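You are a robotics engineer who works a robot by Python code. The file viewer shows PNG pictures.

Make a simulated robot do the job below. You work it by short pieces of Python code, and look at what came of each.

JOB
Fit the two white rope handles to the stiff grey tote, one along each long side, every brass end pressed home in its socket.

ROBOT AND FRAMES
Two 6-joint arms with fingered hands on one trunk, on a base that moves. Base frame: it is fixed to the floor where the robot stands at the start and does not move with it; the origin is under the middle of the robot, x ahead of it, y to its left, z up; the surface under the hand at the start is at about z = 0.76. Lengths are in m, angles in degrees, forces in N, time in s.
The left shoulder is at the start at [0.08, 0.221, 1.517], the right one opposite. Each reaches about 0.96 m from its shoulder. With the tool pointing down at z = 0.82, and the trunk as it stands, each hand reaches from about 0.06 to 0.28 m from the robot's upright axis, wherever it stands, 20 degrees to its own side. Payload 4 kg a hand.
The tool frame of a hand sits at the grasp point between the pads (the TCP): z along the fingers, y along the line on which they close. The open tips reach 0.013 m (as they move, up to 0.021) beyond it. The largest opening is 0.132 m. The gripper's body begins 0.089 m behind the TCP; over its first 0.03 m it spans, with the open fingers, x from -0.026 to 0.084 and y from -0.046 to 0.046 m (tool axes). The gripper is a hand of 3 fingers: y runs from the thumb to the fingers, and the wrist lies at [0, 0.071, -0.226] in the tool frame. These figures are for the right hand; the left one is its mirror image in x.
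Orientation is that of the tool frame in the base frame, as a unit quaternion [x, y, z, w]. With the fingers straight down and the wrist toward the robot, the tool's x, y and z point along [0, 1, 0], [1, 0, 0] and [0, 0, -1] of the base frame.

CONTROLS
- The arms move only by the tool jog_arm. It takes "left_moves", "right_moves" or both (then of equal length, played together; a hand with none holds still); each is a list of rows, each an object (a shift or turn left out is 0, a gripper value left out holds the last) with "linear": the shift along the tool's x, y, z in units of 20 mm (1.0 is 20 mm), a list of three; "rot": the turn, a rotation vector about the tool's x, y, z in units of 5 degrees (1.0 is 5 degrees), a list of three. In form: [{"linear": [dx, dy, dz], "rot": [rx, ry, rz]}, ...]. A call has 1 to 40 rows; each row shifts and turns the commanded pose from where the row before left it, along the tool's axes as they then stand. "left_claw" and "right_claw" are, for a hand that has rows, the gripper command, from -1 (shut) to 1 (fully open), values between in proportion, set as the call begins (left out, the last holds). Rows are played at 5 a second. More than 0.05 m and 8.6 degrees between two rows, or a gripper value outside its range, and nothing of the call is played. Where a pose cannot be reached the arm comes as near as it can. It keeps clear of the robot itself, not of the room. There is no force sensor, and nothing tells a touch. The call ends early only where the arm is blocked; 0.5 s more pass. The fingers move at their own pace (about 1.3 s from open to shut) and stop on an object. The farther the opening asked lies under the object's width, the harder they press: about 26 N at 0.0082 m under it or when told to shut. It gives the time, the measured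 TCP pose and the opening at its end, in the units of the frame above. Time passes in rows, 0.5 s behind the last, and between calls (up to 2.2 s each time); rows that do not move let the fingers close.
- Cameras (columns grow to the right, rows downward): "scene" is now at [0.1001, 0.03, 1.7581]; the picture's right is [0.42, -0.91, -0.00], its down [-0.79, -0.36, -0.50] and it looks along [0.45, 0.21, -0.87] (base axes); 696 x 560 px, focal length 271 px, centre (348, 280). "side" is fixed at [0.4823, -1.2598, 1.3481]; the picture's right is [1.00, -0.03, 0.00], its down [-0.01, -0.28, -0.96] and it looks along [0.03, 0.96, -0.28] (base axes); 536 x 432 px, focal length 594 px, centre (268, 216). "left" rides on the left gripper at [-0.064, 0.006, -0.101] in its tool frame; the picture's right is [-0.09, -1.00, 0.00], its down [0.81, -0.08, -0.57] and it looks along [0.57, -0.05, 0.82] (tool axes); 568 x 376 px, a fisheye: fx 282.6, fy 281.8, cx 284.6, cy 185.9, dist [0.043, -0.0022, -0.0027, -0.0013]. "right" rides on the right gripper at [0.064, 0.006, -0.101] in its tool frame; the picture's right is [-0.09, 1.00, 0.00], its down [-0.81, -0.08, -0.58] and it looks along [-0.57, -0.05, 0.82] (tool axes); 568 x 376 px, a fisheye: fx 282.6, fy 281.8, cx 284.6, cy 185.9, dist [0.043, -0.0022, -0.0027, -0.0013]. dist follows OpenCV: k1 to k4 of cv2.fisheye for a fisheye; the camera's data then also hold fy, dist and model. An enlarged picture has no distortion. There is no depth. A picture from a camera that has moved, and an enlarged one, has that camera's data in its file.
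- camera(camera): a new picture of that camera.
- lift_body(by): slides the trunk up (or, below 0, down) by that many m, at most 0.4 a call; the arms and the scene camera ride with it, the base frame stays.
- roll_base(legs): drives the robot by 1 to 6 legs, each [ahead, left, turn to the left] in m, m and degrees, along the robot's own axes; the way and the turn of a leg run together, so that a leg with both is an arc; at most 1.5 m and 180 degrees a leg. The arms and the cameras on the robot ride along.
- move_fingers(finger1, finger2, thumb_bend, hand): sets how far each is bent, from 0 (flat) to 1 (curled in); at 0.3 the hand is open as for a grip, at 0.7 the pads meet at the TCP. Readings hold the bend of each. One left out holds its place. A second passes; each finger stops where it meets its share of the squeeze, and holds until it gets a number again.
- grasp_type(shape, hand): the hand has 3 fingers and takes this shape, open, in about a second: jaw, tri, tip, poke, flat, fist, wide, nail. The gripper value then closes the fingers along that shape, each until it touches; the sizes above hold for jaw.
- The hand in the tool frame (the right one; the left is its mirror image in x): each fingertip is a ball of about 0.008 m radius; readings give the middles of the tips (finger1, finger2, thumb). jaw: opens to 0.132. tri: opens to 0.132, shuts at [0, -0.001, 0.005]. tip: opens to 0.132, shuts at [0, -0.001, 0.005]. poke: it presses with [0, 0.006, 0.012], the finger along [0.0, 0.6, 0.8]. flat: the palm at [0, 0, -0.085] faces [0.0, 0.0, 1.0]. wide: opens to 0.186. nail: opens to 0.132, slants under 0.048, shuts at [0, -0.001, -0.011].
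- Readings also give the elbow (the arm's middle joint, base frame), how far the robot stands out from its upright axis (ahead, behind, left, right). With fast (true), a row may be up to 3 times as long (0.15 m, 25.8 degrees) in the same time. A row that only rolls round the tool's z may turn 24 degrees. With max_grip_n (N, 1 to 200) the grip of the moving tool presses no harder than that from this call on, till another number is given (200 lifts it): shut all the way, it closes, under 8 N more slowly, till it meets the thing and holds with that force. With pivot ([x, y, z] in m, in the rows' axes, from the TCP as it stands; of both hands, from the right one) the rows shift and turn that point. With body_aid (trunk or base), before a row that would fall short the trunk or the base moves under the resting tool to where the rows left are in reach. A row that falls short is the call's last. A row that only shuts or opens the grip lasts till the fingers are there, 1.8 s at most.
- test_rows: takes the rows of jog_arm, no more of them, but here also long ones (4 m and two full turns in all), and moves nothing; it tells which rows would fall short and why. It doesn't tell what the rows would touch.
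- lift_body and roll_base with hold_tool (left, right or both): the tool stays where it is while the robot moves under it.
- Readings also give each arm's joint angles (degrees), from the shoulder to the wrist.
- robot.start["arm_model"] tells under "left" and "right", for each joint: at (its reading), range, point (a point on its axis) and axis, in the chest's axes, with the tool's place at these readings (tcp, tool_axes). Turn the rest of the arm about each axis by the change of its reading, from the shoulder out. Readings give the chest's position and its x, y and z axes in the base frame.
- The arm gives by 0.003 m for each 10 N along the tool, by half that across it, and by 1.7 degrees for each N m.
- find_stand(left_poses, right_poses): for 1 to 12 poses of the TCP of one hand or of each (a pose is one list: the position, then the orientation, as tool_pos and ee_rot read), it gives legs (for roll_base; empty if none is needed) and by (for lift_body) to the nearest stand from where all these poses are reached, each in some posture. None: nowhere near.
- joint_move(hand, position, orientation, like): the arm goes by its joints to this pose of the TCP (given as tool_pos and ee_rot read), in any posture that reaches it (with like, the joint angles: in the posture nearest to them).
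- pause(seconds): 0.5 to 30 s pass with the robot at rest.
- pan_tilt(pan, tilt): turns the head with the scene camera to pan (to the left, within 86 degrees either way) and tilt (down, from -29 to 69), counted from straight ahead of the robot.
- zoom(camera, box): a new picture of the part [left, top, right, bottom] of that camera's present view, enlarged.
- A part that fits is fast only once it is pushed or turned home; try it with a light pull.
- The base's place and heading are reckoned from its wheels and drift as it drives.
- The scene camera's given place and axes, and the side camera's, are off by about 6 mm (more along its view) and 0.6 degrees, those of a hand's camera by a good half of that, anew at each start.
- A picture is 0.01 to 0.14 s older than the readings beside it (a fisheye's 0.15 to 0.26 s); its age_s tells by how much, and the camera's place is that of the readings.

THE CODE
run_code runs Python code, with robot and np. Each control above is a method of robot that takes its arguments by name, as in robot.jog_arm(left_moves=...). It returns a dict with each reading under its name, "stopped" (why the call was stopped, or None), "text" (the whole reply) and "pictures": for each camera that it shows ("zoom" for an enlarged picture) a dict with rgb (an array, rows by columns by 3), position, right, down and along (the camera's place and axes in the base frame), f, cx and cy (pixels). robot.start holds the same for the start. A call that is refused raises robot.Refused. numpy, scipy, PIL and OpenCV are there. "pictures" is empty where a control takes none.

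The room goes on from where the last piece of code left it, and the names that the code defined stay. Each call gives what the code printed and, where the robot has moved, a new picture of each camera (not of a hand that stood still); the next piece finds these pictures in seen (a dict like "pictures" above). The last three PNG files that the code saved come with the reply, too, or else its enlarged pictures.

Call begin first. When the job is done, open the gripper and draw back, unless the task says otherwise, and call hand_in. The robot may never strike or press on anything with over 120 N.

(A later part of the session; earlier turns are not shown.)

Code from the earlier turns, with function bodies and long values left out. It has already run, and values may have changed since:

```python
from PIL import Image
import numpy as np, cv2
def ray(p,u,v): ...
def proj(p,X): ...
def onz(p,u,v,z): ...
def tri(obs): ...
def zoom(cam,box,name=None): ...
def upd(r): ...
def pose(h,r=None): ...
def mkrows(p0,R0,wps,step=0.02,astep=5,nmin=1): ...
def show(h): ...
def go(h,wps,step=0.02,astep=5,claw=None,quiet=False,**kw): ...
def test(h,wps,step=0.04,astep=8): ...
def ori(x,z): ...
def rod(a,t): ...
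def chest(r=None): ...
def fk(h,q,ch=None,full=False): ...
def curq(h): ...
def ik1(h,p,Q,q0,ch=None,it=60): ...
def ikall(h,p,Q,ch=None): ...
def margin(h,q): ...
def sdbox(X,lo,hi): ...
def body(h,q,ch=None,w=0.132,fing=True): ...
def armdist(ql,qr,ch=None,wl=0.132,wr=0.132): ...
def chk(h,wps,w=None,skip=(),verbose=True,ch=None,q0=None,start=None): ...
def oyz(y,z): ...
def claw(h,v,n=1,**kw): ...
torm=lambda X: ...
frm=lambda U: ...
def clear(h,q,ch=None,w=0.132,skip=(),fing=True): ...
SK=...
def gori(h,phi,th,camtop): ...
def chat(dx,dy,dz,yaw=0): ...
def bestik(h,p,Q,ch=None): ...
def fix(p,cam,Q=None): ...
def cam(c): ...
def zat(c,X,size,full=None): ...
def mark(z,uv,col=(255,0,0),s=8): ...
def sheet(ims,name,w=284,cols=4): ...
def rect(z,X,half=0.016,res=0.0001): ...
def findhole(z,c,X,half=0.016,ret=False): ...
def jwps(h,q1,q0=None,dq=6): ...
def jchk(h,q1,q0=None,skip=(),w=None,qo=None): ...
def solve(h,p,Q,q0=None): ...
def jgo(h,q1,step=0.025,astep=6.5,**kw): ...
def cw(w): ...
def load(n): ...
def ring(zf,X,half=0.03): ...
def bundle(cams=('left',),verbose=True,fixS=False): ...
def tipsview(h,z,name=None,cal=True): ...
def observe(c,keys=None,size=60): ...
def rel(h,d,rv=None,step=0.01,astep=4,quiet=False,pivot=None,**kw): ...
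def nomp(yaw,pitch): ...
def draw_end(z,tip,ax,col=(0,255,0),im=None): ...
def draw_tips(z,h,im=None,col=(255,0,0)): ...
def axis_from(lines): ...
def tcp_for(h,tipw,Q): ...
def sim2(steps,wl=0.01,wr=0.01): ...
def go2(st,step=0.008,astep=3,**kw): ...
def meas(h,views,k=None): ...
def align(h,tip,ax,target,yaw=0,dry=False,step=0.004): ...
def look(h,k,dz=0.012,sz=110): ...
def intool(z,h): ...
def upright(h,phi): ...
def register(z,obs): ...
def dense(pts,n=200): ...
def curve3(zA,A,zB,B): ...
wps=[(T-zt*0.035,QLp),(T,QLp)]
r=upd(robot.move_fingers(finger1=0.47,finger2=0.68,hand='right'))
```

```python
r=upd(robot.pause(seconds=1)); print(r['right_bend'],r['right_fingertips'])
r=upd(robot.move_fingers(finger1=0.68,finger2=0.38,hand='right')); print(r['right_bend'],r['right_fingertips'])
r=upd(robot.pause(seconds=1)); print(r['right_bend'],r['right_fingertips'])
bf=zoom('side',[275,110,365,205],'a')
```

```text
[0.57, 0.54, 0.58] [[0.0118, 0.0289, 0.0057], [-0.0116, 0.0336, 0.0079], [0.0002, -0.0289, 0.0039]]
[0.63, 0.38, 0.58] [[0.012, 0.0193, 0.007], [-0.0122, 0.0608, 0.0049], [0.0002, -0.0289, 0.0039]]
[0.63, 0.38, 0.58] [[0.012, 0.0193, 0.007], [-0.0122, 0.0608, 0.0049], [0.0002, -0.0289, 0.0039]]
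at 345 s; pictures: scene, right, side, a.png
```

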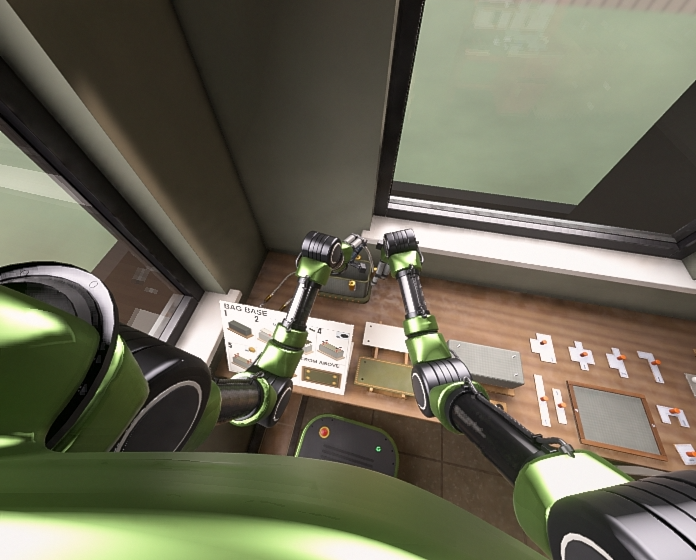

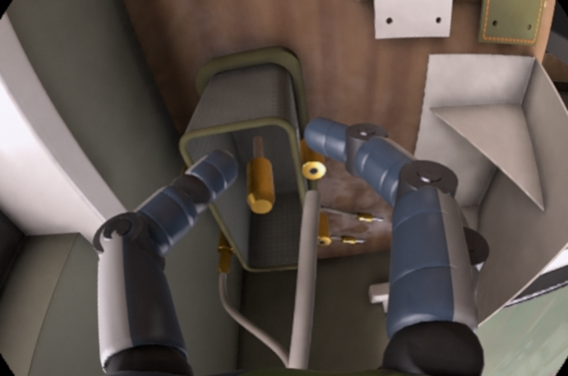

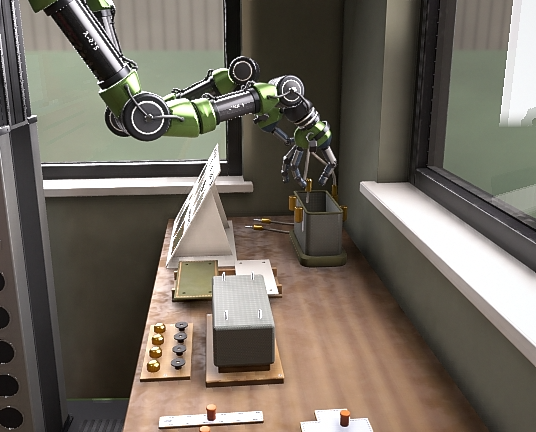

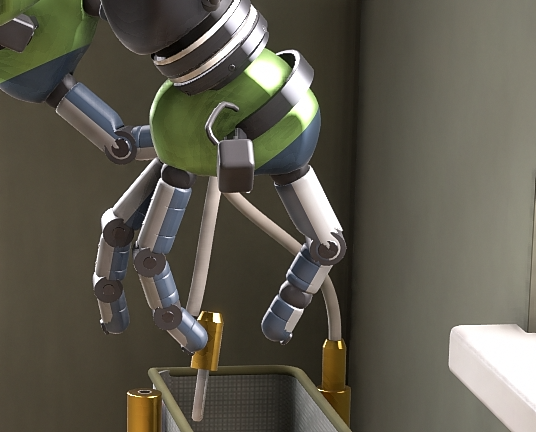

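```python
rel('right',[-0.005,-0.05,0.0],step=0.008)
upd(robot.grasp_type(shape='jaw',hand='right'))
p,Q=pose('right'); wps=[([0.56,0.02,1.05],gori('right',60,60,0))]; ok,_=chk('right',wps)
if ok: go('right',wps)
p,Q=pose('left')
wps=[([0.70,0.335,1.10],nomp(-5,65))]; ok,_=chk('left',wps,w=0.005)
if ok: go('left',wps,step=0.004,astep=1)
upd(robot.pause(seconds=20))
bf=fix(zoom('side',[290,120,380,220],'b'),'side')
```

```text
right t 350.0 pos [0.6246 0.1502 1.0071] x [ 0.007 -0.985 -0.172] z [-0.001  0.172 -0.985] w 0.0344 q [-19.6, 21.2, 0.0, 83.2, -5.6, -63.7, -156.5]
[0.56 0.02 1.05] q [  -3.    1.  113.   -2.  -66. -136.] margin 18.1 err 0.0 jump 5 (0.089, 'tip', 'sill') (0.078, 'cam', 'wrist')
right t 354.1 pos [0.5567 0.0167 1.0504] x [-0.433 -0.75  -0.5  ] z [ 0.253  0.431 -0.866] w 0.131 q [-2.5, 0.4, 0.0, 113.3, -1.5, -65.1, -136.3]
[0.7   0.335 1.1  ] q [ -4.  14.  99.   1. -88.  -1.] margin 23.1 err 0.0 jump 3 (0.066, 'tip', 'pier') (0.186, 'cam', 'tip')
left t 359.8 pos [0.6995 0.3343 1.0995] x [0.092 0.996 0.003] z [ 0.904 -0.082 -0.42 ] w 0.0 q [-3.9, 13.8, 0.0, 98.8, 0.4, -87.4, -1.3]
at 380 s; pictures: scene, right, left, side, b.png
```

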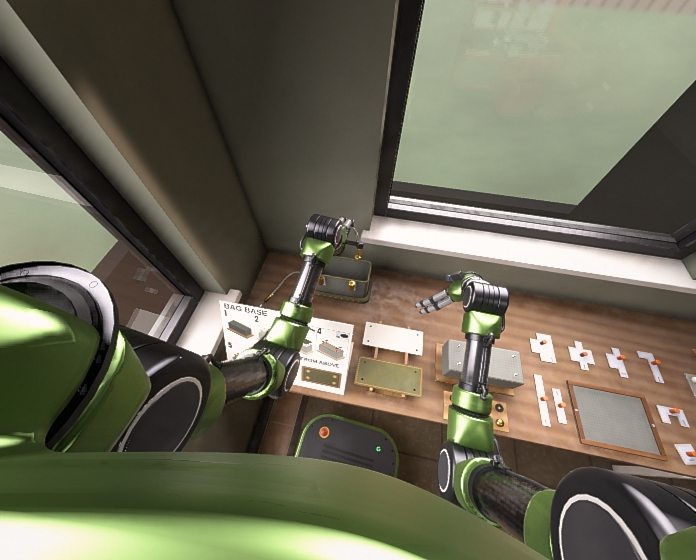

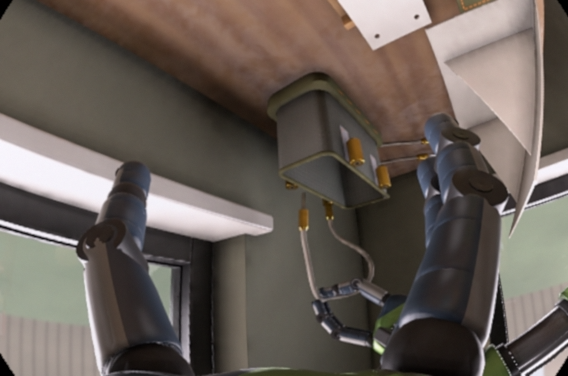

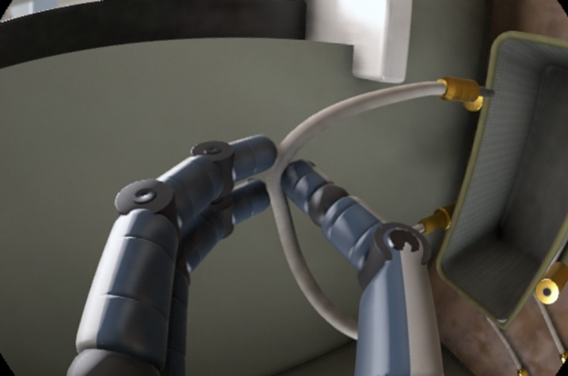

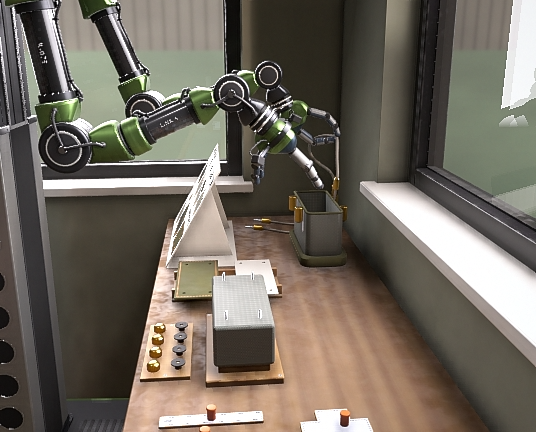

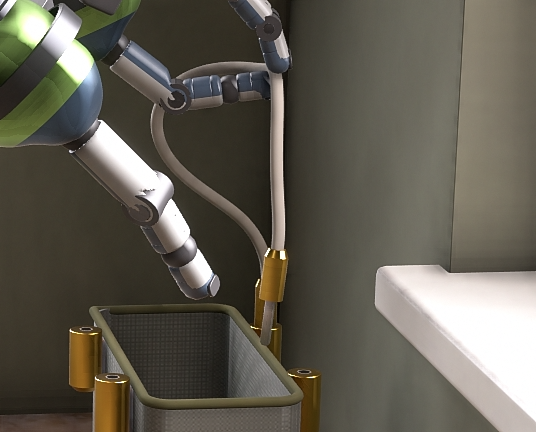

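```python
upd(robot.pause(seconds=25))
af=fix(zoom('left',[425,55,515,145],'a'),'left'); bf=fix(zoom('side',[312,168,362,212],'b'),'side'); cf=fix(zoom('right',[270,165,340,235],'c'),'right')
```

```text
at 405 s; pictures: scene, side, a.png, b.png, c.png
```

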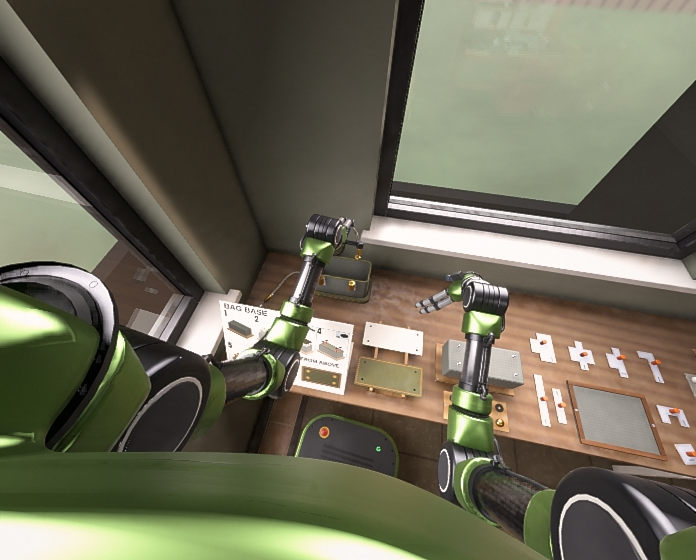

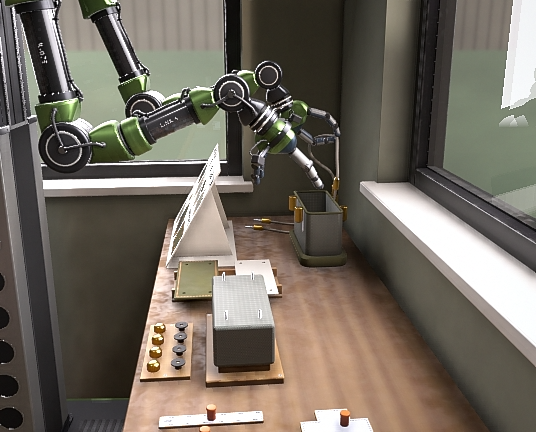

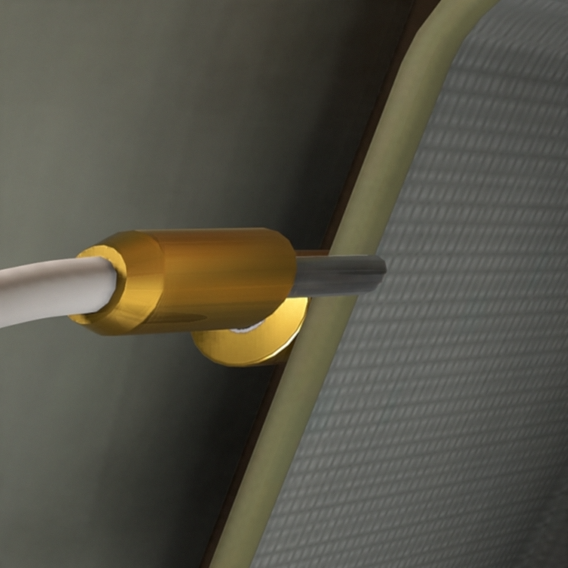

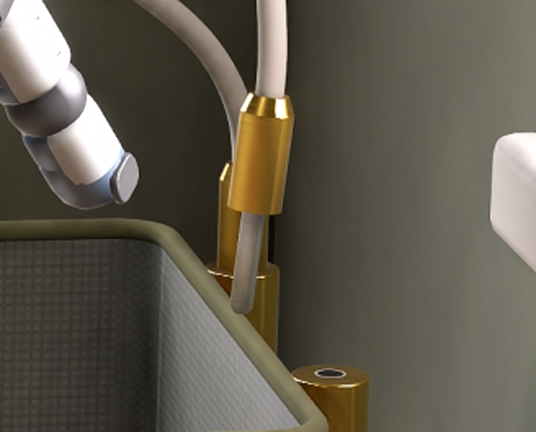

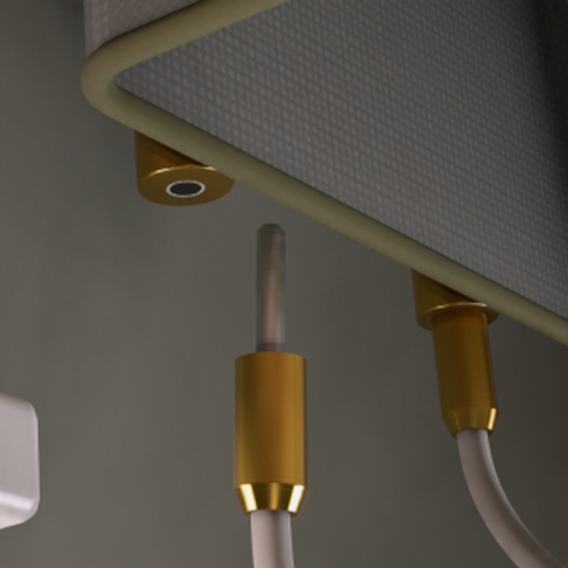

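```python
tip,ax,hole=meas('left',[(af,(381,273),(100,283),None),(bf,(240,312),(271,96),(330,373)),(cf,(270,225),(272,512),(185,188))])
print(SK['WR'])
Image.fromarray(zoom('right',[250,170,420,340])['rgb']).save('a.png')
```

```text
tip [0.701  0.2891 0.9322] [0.0014, 0.001, 0.0015] axis [0.1082 0.0279 0.9937] tilt 6.4 hold (array([-0.0453, -0.1492,  0.0751]), array([ 0.0411,  0.946 , -0.3215]))
hole [0.73   0.302  0.9109] [0.001, 0.001] hole-tip mm [ 28.9192  12.9156 -21.3376]
[0.7292 0.3019 0.9105]
at 405 s; pictures: a.png
```

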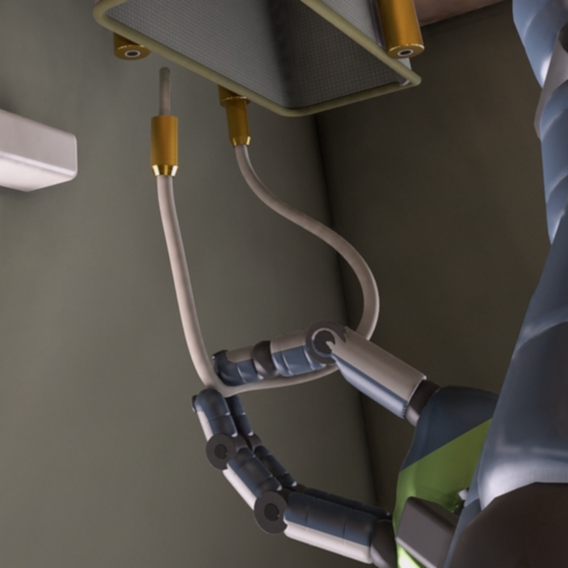

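```python
rel('left',[0.029,0.013,-0.016],step=0.0012)
upd(robot.pause(seconds=20))
def look3(k,dz=0.015):
    X=SK[k]+[0,0,dz]
    a_=fix(zat('left',X,70),'left'); b_=fix(zat('side',X,30),'side'); c_=fix(zat('right',X,44),'right')
    for n,z in zip('abc',(a_,b_,c_)): Image.fromarray(z['rgb']).save(n+'.png')
    return a_,b_,c_
af,bf,cf=look3('WR')
```

```text
left t 411.7 pos [0.7313 0.3477 1.0829] x [0.092 0.996 0.003] z [ 0.904 -0.082 -0.42 ] w 0.0 q [-2.3, 17.5, 0.0, 90.8, 1.1, -83.0, -2.9]
at 432 s; pictures: scene, left, side, a.png, b.png, c.png
```

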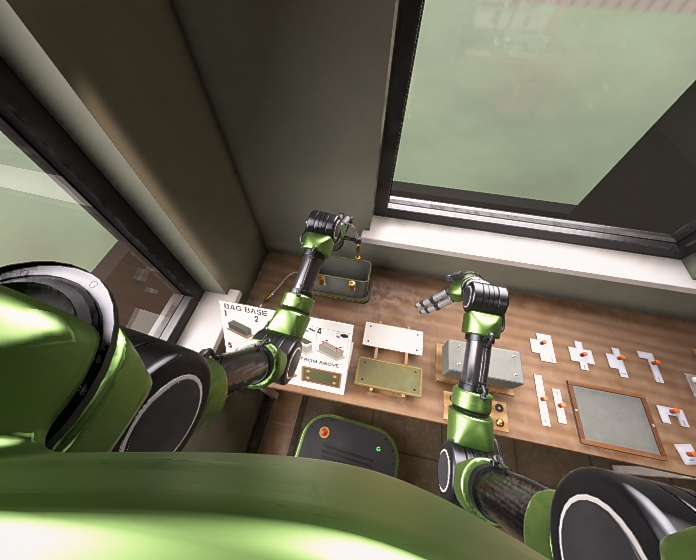

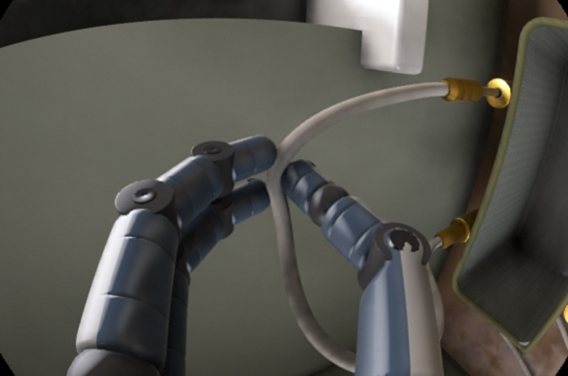

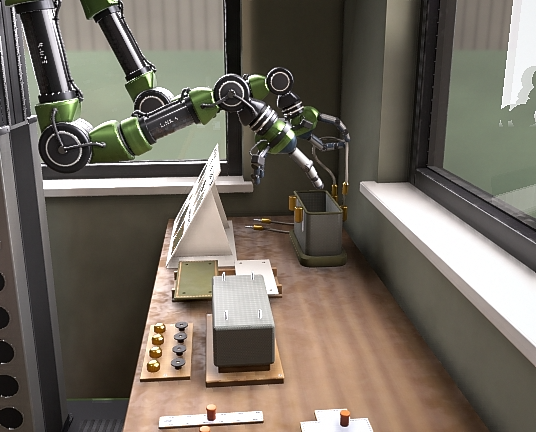

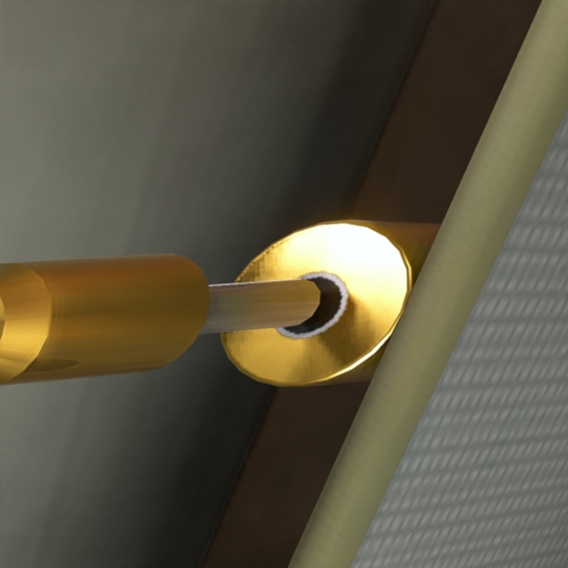

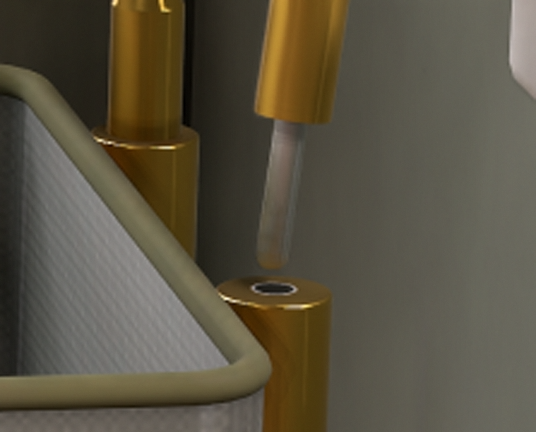

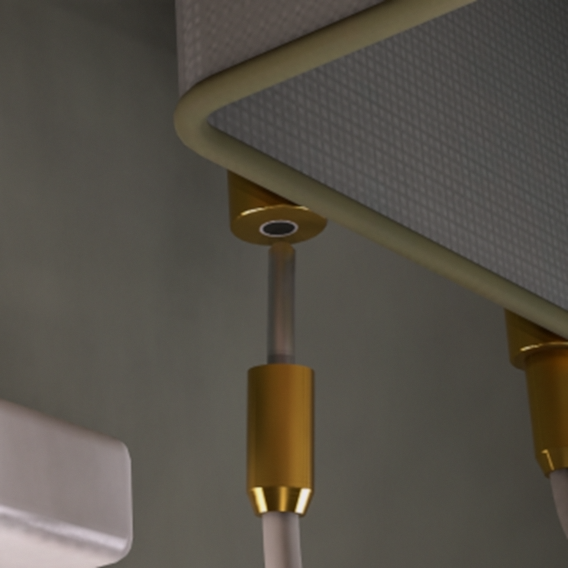

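```python
tip,ax,hole=meas('left',[(af,(312,302),(20,323),(308,305)),(bf,(272,267),(305,10),(273,288)),(cf,(282,243),(281,513),(278,228))])
d=hole-tip
rel('left',[d[0],d[1],d[2]+0.002],step=0.0004)
upd(robot.pause(seconds=3))
rel('left',[0,0,-0.006],step=0.0007)
af,bf,cf=look3('WR')
```

```text
tip [0.728  0.3    0.9154] [0.0016, 0.0012, 0.0014] axis [0.1029 0.0484 0.9935] tilt 6.5 hold (array([-0.0485, -0.1514,  0.0712]), array([ 0.061 ,  0.9428, -0.3278]))
hole [0.7292 0.3007 0.9112] [0.0008, 0.0009, 0.0013] hole-tip mm [ 1.2185  0.7355 -4.2109]
left t 433.6 pos [0.7321 0.3472 1.0803] x [0.092 0.996 0.003] z [ 0.904 -0.082 -0.42 ] w 0.0 q [-2.2, 17.6, 0.0, 90.1, 1.1, -82.5, -3.0]
left t 439.0 pos [0.7334 0.3475 1.0744] x [0.092 0.996 0.003] z [ 0.904 -0.082 -0.42 ] w 0.0 q [-2.2, 17.6, 0.0, 89.3, 1.1, -81.6, -3.0]
at 439 s; pictures: scene, left, side, a.png, b.png, c.png
```

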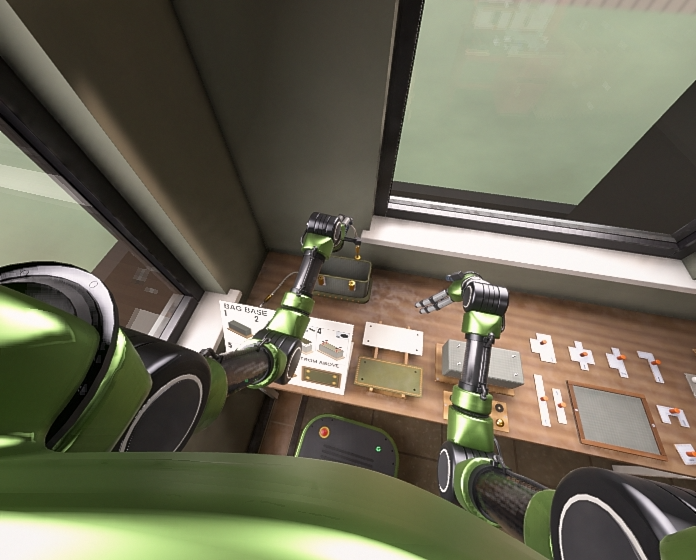

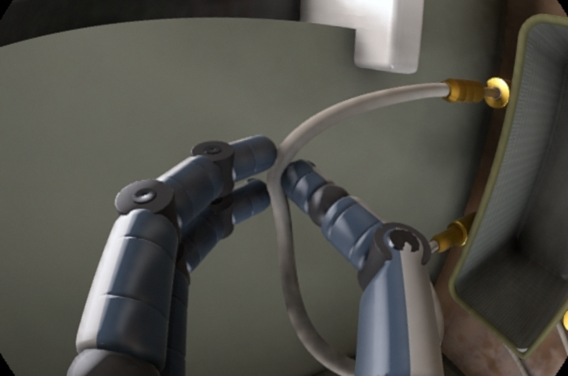

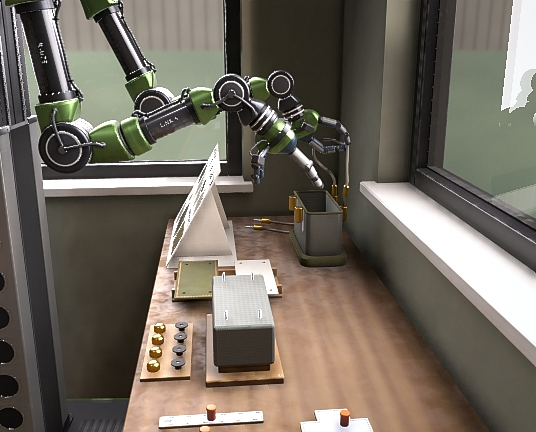

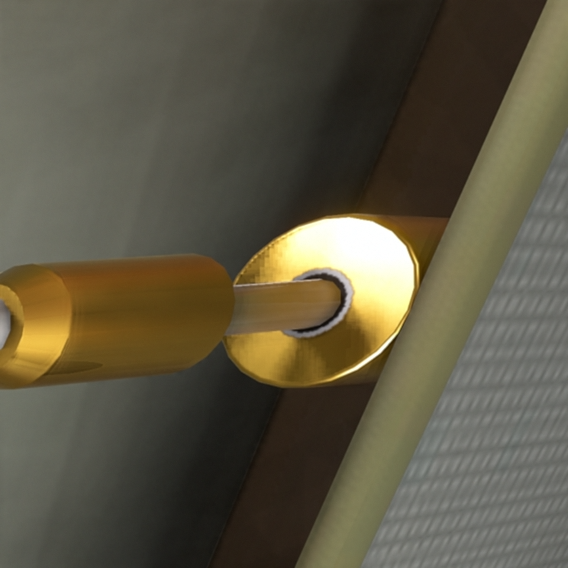

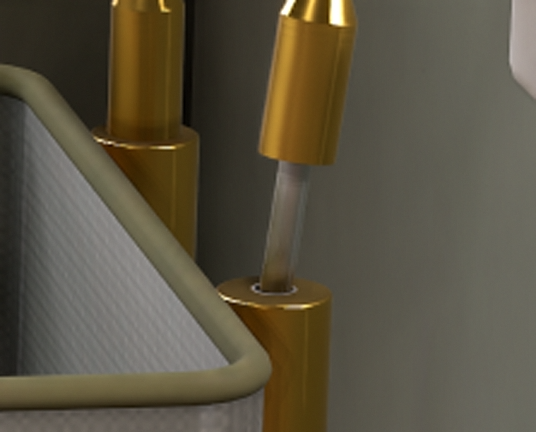

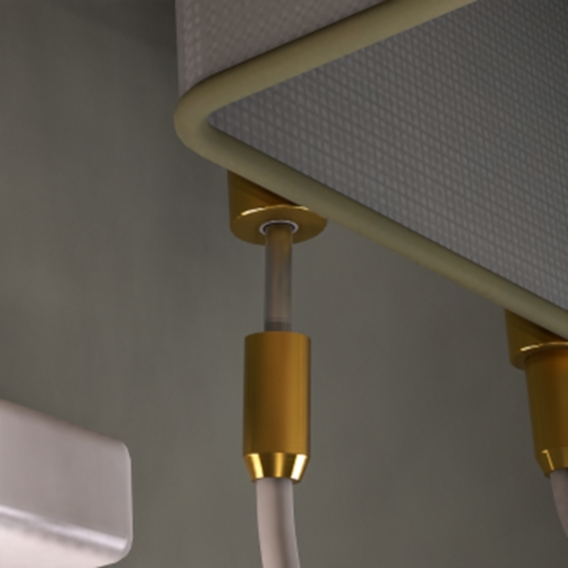

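```python
rel('left',[-0.012,-0.005,-0.006],step=0.0012)
b1=zat('side',SK['WR']+[0,0,0.02],40)['rgb']
rel('left',[-0.004,-0.002,-0.009],step=0.001)
b2=zat('side',SK['WR']+[0,0,0.02],40)['rgb']
sheet([b1,b2],'a',w=536,cols=2); Image.fromarray(zoom('right',[230,160,410,340])['rgb']).save('b.png')
```

```text
left t 441.8 pos [0.72   0.342  1.0693] x [0.092 0.996 0.003] z [ 0.904 -0.082 -0.42 ] w 0.0 q [-2.8, 15.5, 0.0, 91.1, 0.8, -81.4, -2.4]
left t 444.2 pos [0.7169 0.3409 1.0598] x [0.092 0.996 0.003] z [ 0.904 -0.082 -0.42 ] w 0.0 q [-3.0, 14.7, 0.0, 90.9, 0.8, -80.3, -2.2]
at 444 s; pictures: scene, left, side, a.png, b.png
```

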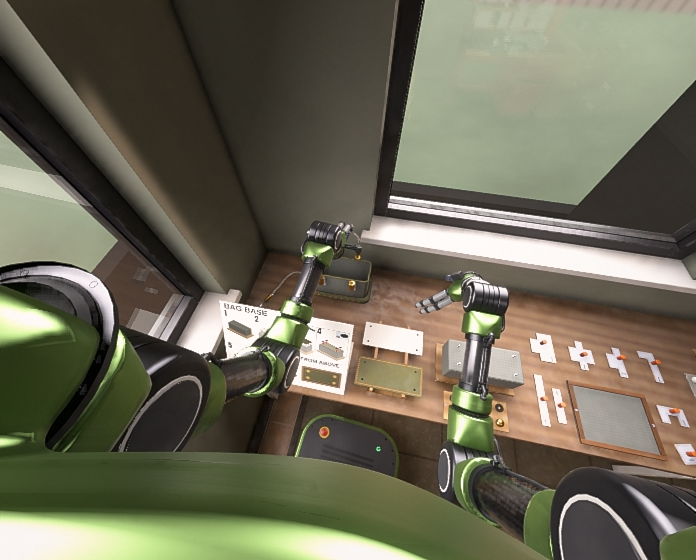

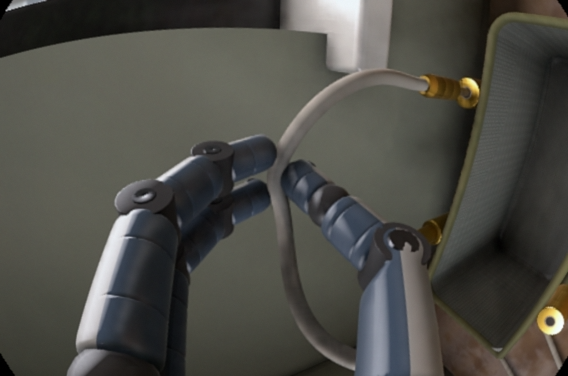

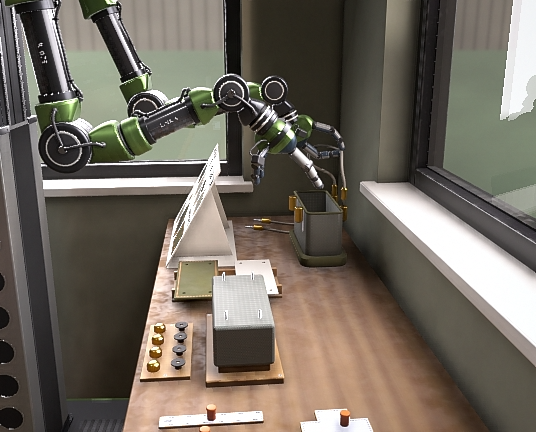

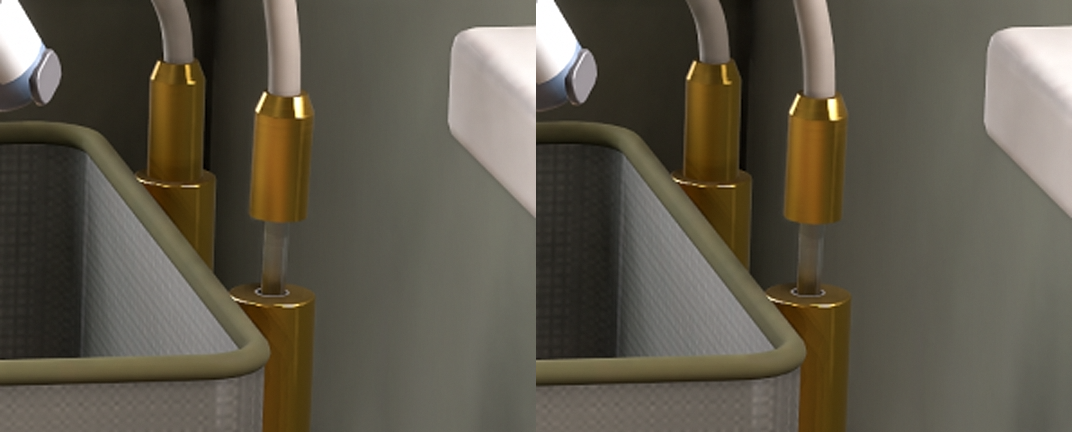

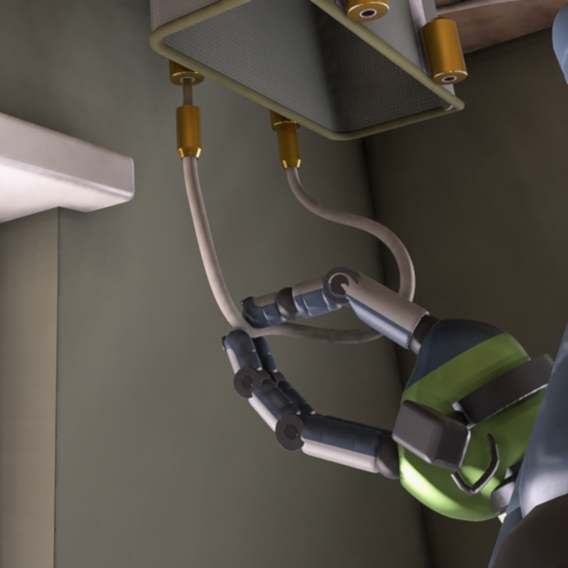

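```python
rel('left',[0.003,-0.018,0.006],step=0.002)
claw('left',cw(0.015),n=3); claw('left',cw(0.045),n=2)
upd(robot.pause(seconds=1))
a1=zoom('right',[230,160,410,340])['rgb']; b1=zoom('side',[290,110,380,225])['rgb']
sheet([a1,b1],'a',w=536,cols=2)
```

```text
left t 446.7 pos [0.7208 0.3222 1.0655] x [0.092 0.996 0.003] z [ 0.904 -0.082 -0.42 ] w 0.0 q [-5.2, 15.5, 0.0, 90.5, -0.2, -80.8, -0.1]
left w 0.0154 bend [0.66, 0.65, 0.65] tips [[-0.0121, 0.0151, 0.0051], [0.0115, 0.0168, 0.0053], [-0.0004, -0.0169, 0.0046]]
left w 0.045 bend [0.56, 0.56, 0.56] tips [[-0.0123, 0.0308, 0.0052], [0.0119, 0.0298, 0.0052], [-0.0004, -0.0318, 0.0039]]
at 450 s; pictures: scene, left, side, a.png
```

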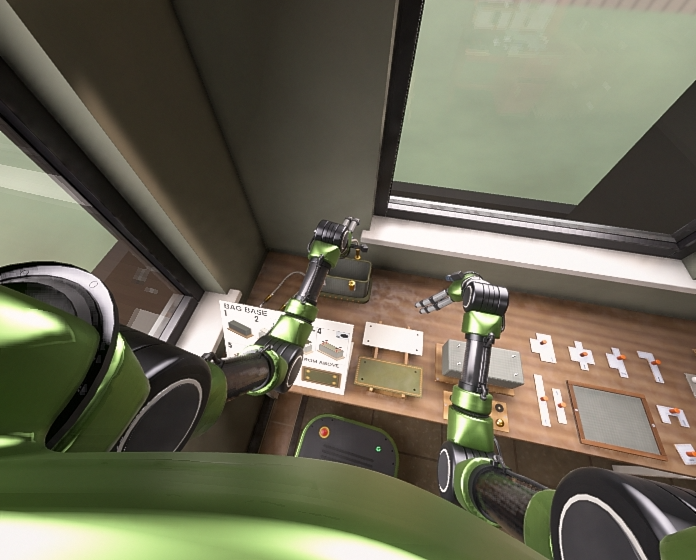

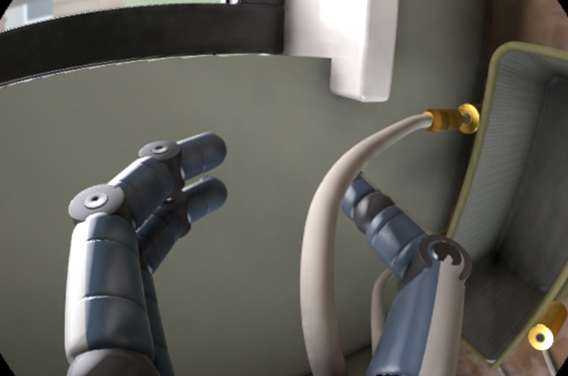

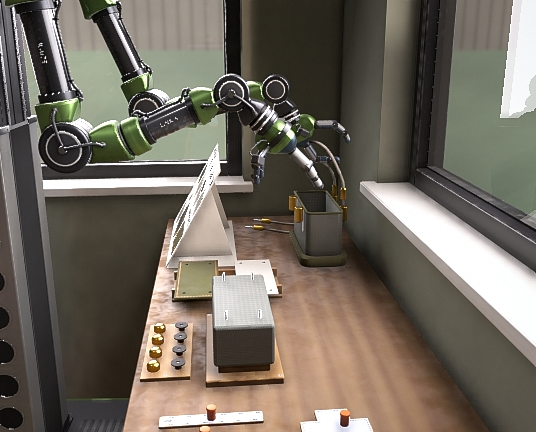

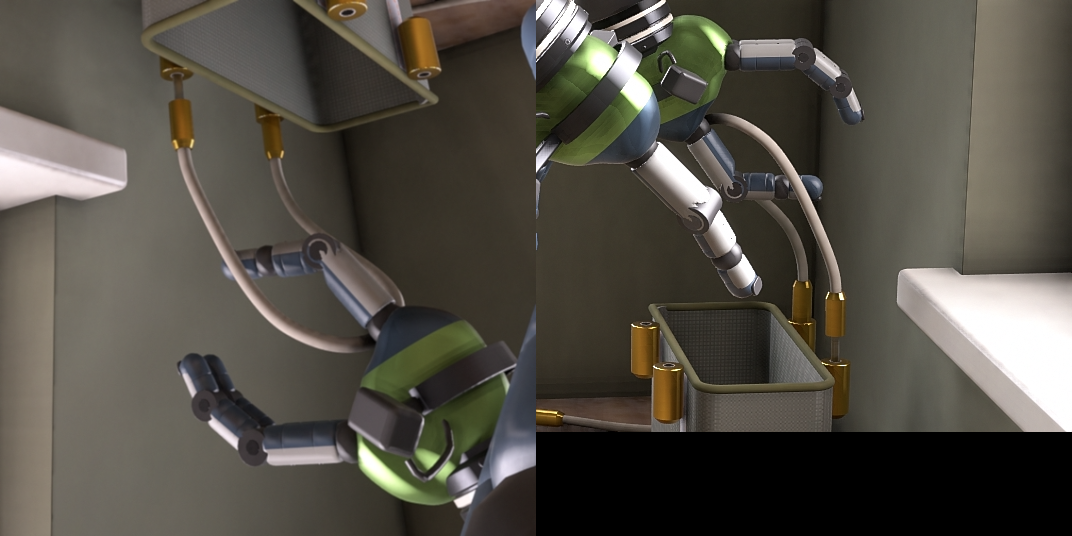

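```python
ims=[]
for i in range(3):
    rel('left',[-0.03,0.005,-0.002],step=0.004)
    ims.append(zoom('side',[270,110,370,225])['rgb'])
sheet(ims,'a',w=400,cols=3); Image.fromarray(zoom('right',[230,160,410,340])['rgb']).save('b.png')
```

```text
left t 452.4 pos [0.6879 0.3272 1.0643] x [0.091 0.996 0.002] z [ 0.903 -0.081 -0.422] w 0.045 q [-4.9, 10.7, 0.0, 96.8, 0.0, -82.2, -0.3]
left t 454.4 pos [0.6592 0.3332 1.061 ] x [0.091 0.996 0.002] z [ 0.903 -0.081 -0.422] w 0.045 q [-4.6, 6.1, 0.0, 102.1, 0.1, -82.9, -0.7]
left t 456.4 pos [0.6294 0.3391 1.0615] x [0.091 0.996 0.002] z [ 0.903 -0.081 -0.422] w 0.045 q [-4.2, 1.8, 0.0, 107.2, 0.3, -83.7, -1.1]
at 456 s; pictures: scene, left, side, a.png, b.png
```

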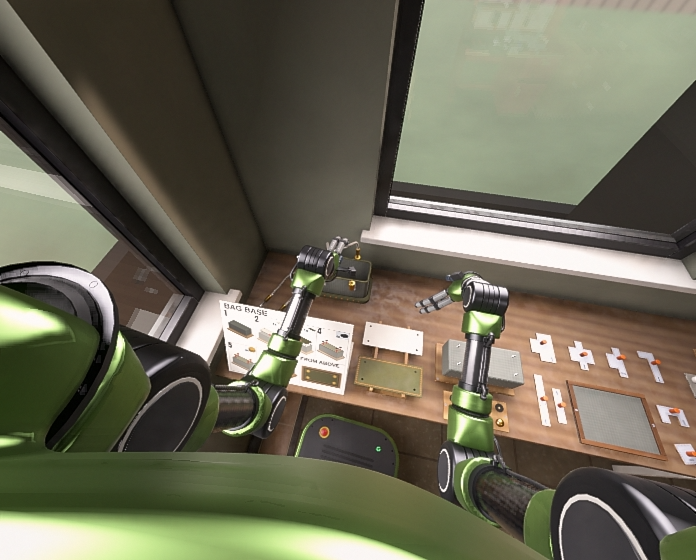

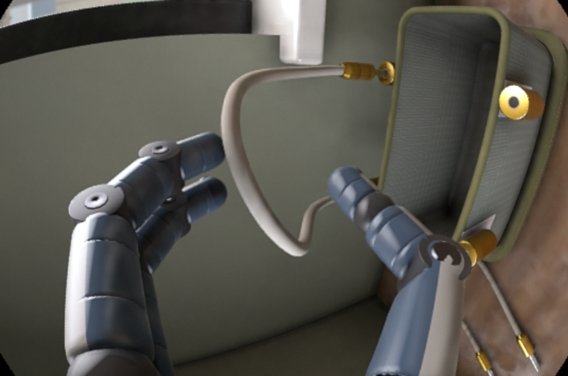

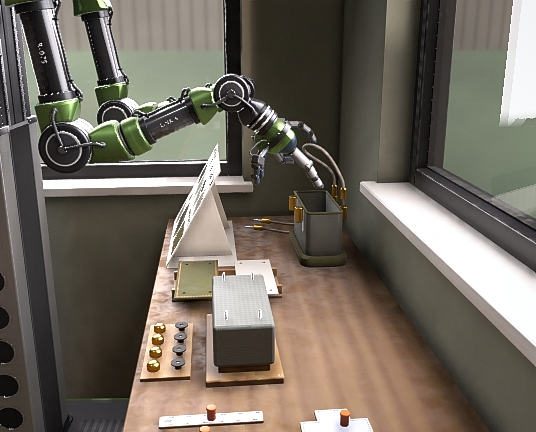

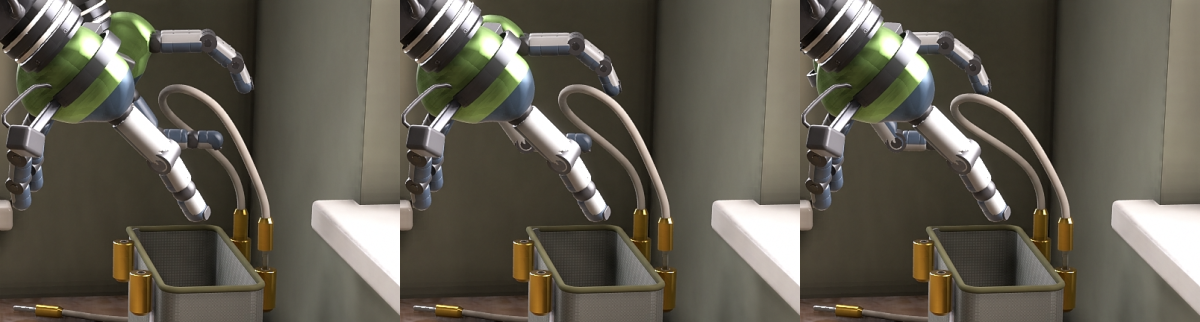

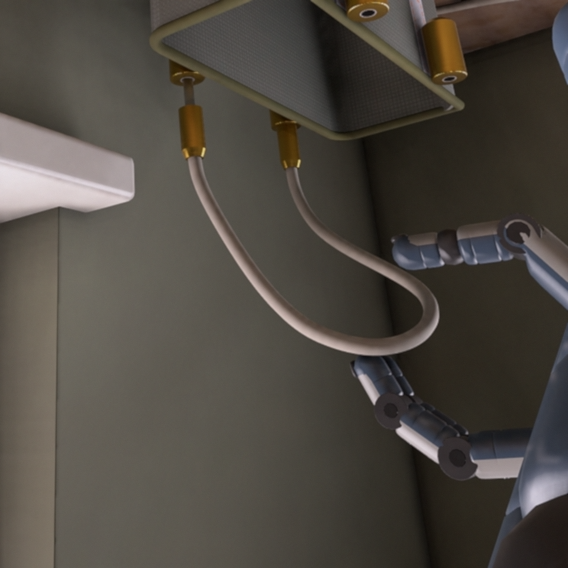

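```python
p,Q=pose('right'); rel('right',[0,-0.04,0.0],step=0.02)
p,Q=pose('left')
QG=gori('left',15,45,0); f=np.array([np.cos(np.radians(15)),np.sin(np.radians(15)),0])
G=SK['WR']+[0,0,0.019+0.0195]; T=G-QG.apply([0,-0.0003,0.0042])
wps=[(p+[-0.07,0,0.02],Q),([0.575,0.29,1.03],gori('left',5,45,0)),(T-0.11*f+[0,0,0.02],QG),(T-0.04*f,QG),(T,QG),(T-[0,0,0.02],gori('left',-30,45,0))]
chk('left',wps,w=0.04)
```

```text
right t 458.0 pos [ 0.5587 -0.0208  1.0505] x [-0.431 -0.752 -0.499] z [ 0.251  0.431 -0.867] w 0.131 q [3.5, 0.7, 0.0, 113.2, 3.4, -65.4, -142.4]
[0.5594 0.3387 1.0812] q [ -5.  -8. 121.   0. -88.  -1.] margin 25.9 err 0.0 jump 4 (0.072, 'palm', 'sign') (0.23, 'cam', 'tip')
[0.575 0.29  1.03 ] q [-26.   2. 102. -56. -91. -49.] margin 20.0 err 0.0 jump 3 (0.041, 'cam', 'sign') (0.164, 'wrist', 'fing')
[0.6201 0.2724 0.9719] q [-28.  14.  78. -57. -93. -33.] margin 21.9 err 0.0 jump 7 (0.04, 'tip', 'tote') (0.085, 'wrist', 'tip')
[0.6877 0.2905 0.9519] q [-23.  24.  60. -57. -84. -29.] margin 24.1 err 0.0 jump 5 (0.02, 'tip', 'tote') (0.085, 'wrist', 'tip')
[0.7264 0.3009 0.9519] q [-20.  31.  48. -58. -80. -26.] margin 32.1 err 0.0 jump 4 (0.013, 'tip', 'sill') (0.105, 'wrist', 'tip')
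[0.7264 0.3009 0.9319] q [ -7.  18.  65. -41. -36. -72.] margin 38.9 err 0.0 jump 7 (-0.0, 'tip', 'tote') (0.127, 'wrist', 'tip')
at 458 s; pictures: scene, right, side
```

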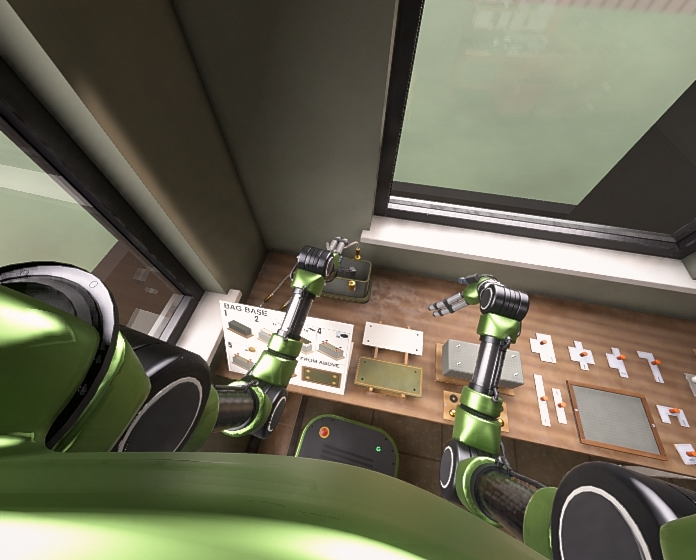

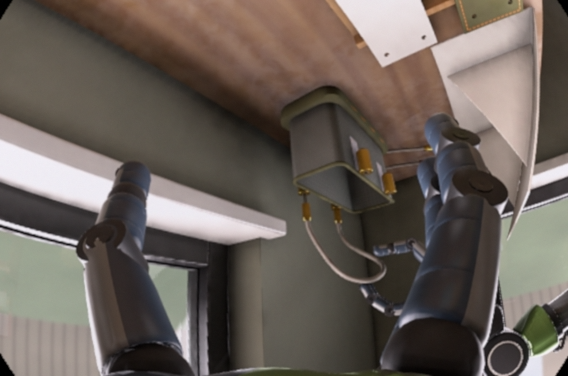

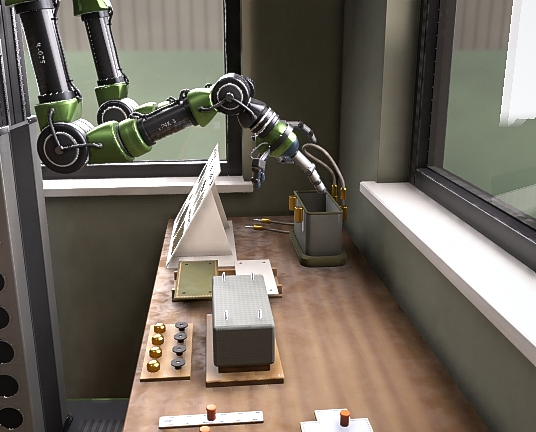

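```python
QG=gori('left',15,50,0)
G=SK['WR']+[0,0,0.019+0.021]; T=G-QG.apply([0,-0.0003,0.0042])
wps=[(p+[-0.07,0,0.02],Q),([0.575,0.29,1.03],gori('left',5,45,0)),(T-0.11*f+[0,0,0.02],QG),(T-0.04*f,QG)]
ok,_=chk('left',wps+[(T,QG)],w=0.04)
go('left',wps[:3],step=0.012); claw('left',cw(0.036)); go('left',wps[3:],step=0.005)
af=fix(zoom('left',[205,60,365,230],'a'),'left'); bf=fix(zat('side',SK['WR']+[0,0,0.035],56),'side'); Image.fromarray(bf['rgb']).save('b.png')
```

```text
[0.5594 0.3387 1.0812] q [ -5.  -8. 121.   0. -88.  -1.] margin 25.9 err 0.0 jump 4 (0.072, 'palm', 'sign') (0.23, 'cam', 'tip')
[0.575 0.29  1.03 ] q [-26.   2. 102. -56. -91. -49.] margin 20.0 err 0.0 jump 3 (0.041, 'cam', 'sign') (0.164, 'wrist', 'fing')
[0.6204 0.2725 0.9737] q [-27.  15.  78. -54. -95. -38.] margin 19.7 err 0.0 jump 7 (0.042, 'tip', 'tote') (0.094, 'wrist', 'tip')
[0.688  0.2906 0.9537] q [-22.  25.  60. -54. -86. -34.] margin 21.8 err 0.0 jump 5 (0.022, 'tip', 'tote') (0.095, 'wrist', 'tip')
[0.7266 0.3009 0.9537] q [-19.  33.  47. -55. -82. -31.] margin 30.1 err 0.0 jump 4 (0.012, 'tip', 'sill') (0.117, 'wrist', 'tip')
left t 465.5 pos [0.6208 0.2705 0.9719] x [0.741 0.203 0.64 ] z [ 0.62   0.162 -0.768] w 0.0451 q [-26.7, 15.5, 0.0, 77.4, -53.8, -95.1, -37.1]
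left w 0.0354 bend [0.59, 0.59, 0.59] tips [[-0.0117, 0.026, 0.0052], [0.0122, 0.0264, 0.0049], [0.0001, -0.0274, 0.0038]]
left t 470.2 pos [0.6878 0.2912 0.9535] x [0.746 0.196 0.637] z [ 0.614  0.169 -0.771] w 0.0358 q [-21.6, 25.6, 0.0, 59.3, -54.3, -86.5, -33.9]
at 470 s; pictures: scene, left, side, a.png, b.png
```

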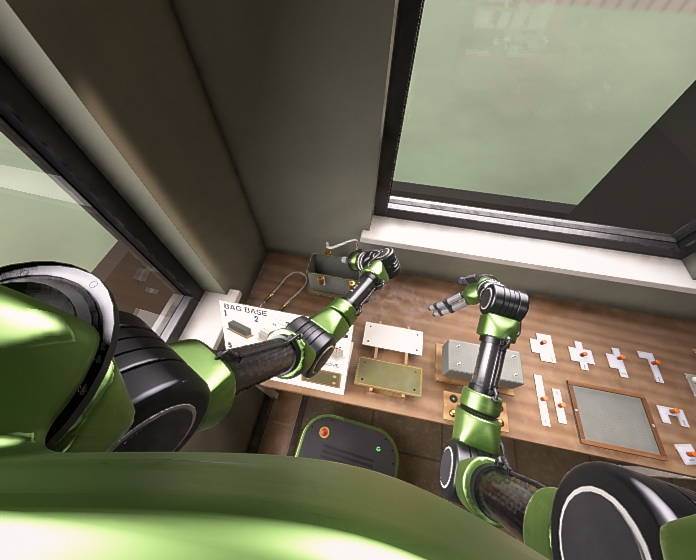

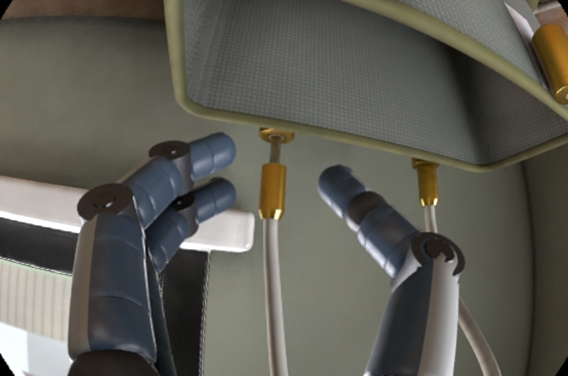

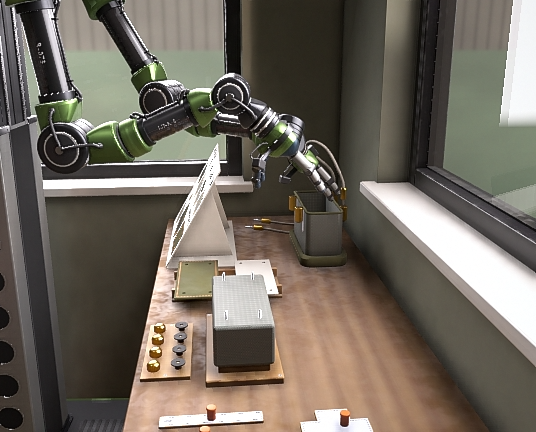

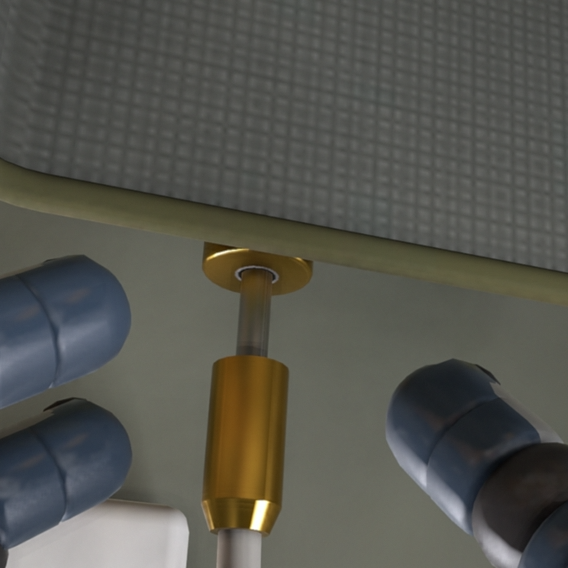

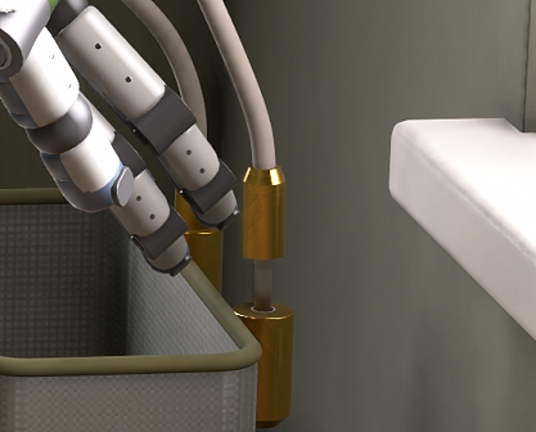

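```python
top,e=tri([(af,239,530),(bf,264,168)]); hole,e2=tri([(af,257,274),(bf,263,310)]); print(top,e,hole,e2)
ax=(top-hole)/np.linalg.norm(top-hole); tip=top-ax*0.0625
G=top-ax*0.0125; yt=QG.apply([0,1,0]); T=G-QG.apply([0,-0.0003,0.0042])-yt*0.001
go('left',[(T,QG)],step=0.004)
af=fix(zoom('left',[205,60,365,230]),'left'); bf=fix(zat('side',SK['WR']+[0,0,0.035],56),'side')
Image.fromarray(draw_tips(bf,'left',draw_end(bf,tip,ax))).save('b.png'); Image.fromarray(draw_tips(af,'left',draw_end(af,tip,ax))).save('a.png')
```

```text
[0.7277 0.2993 0.9629] [0.0004, 0.0004] [0.7295 0.2997 0.9106] [0.0006, 0.0006]
left t 472.6 pos [0.7268 0.2992 0.9547] x [0.733 0.198 0.651] z [ 0.629  0.168 -0.759] w 0.0358 q [-19.4, 32.2, 0.0, 48.2, -55.1, -81.7, -30.8]
at 473 s; pictures: scene, left, side, b.png, a.png
```

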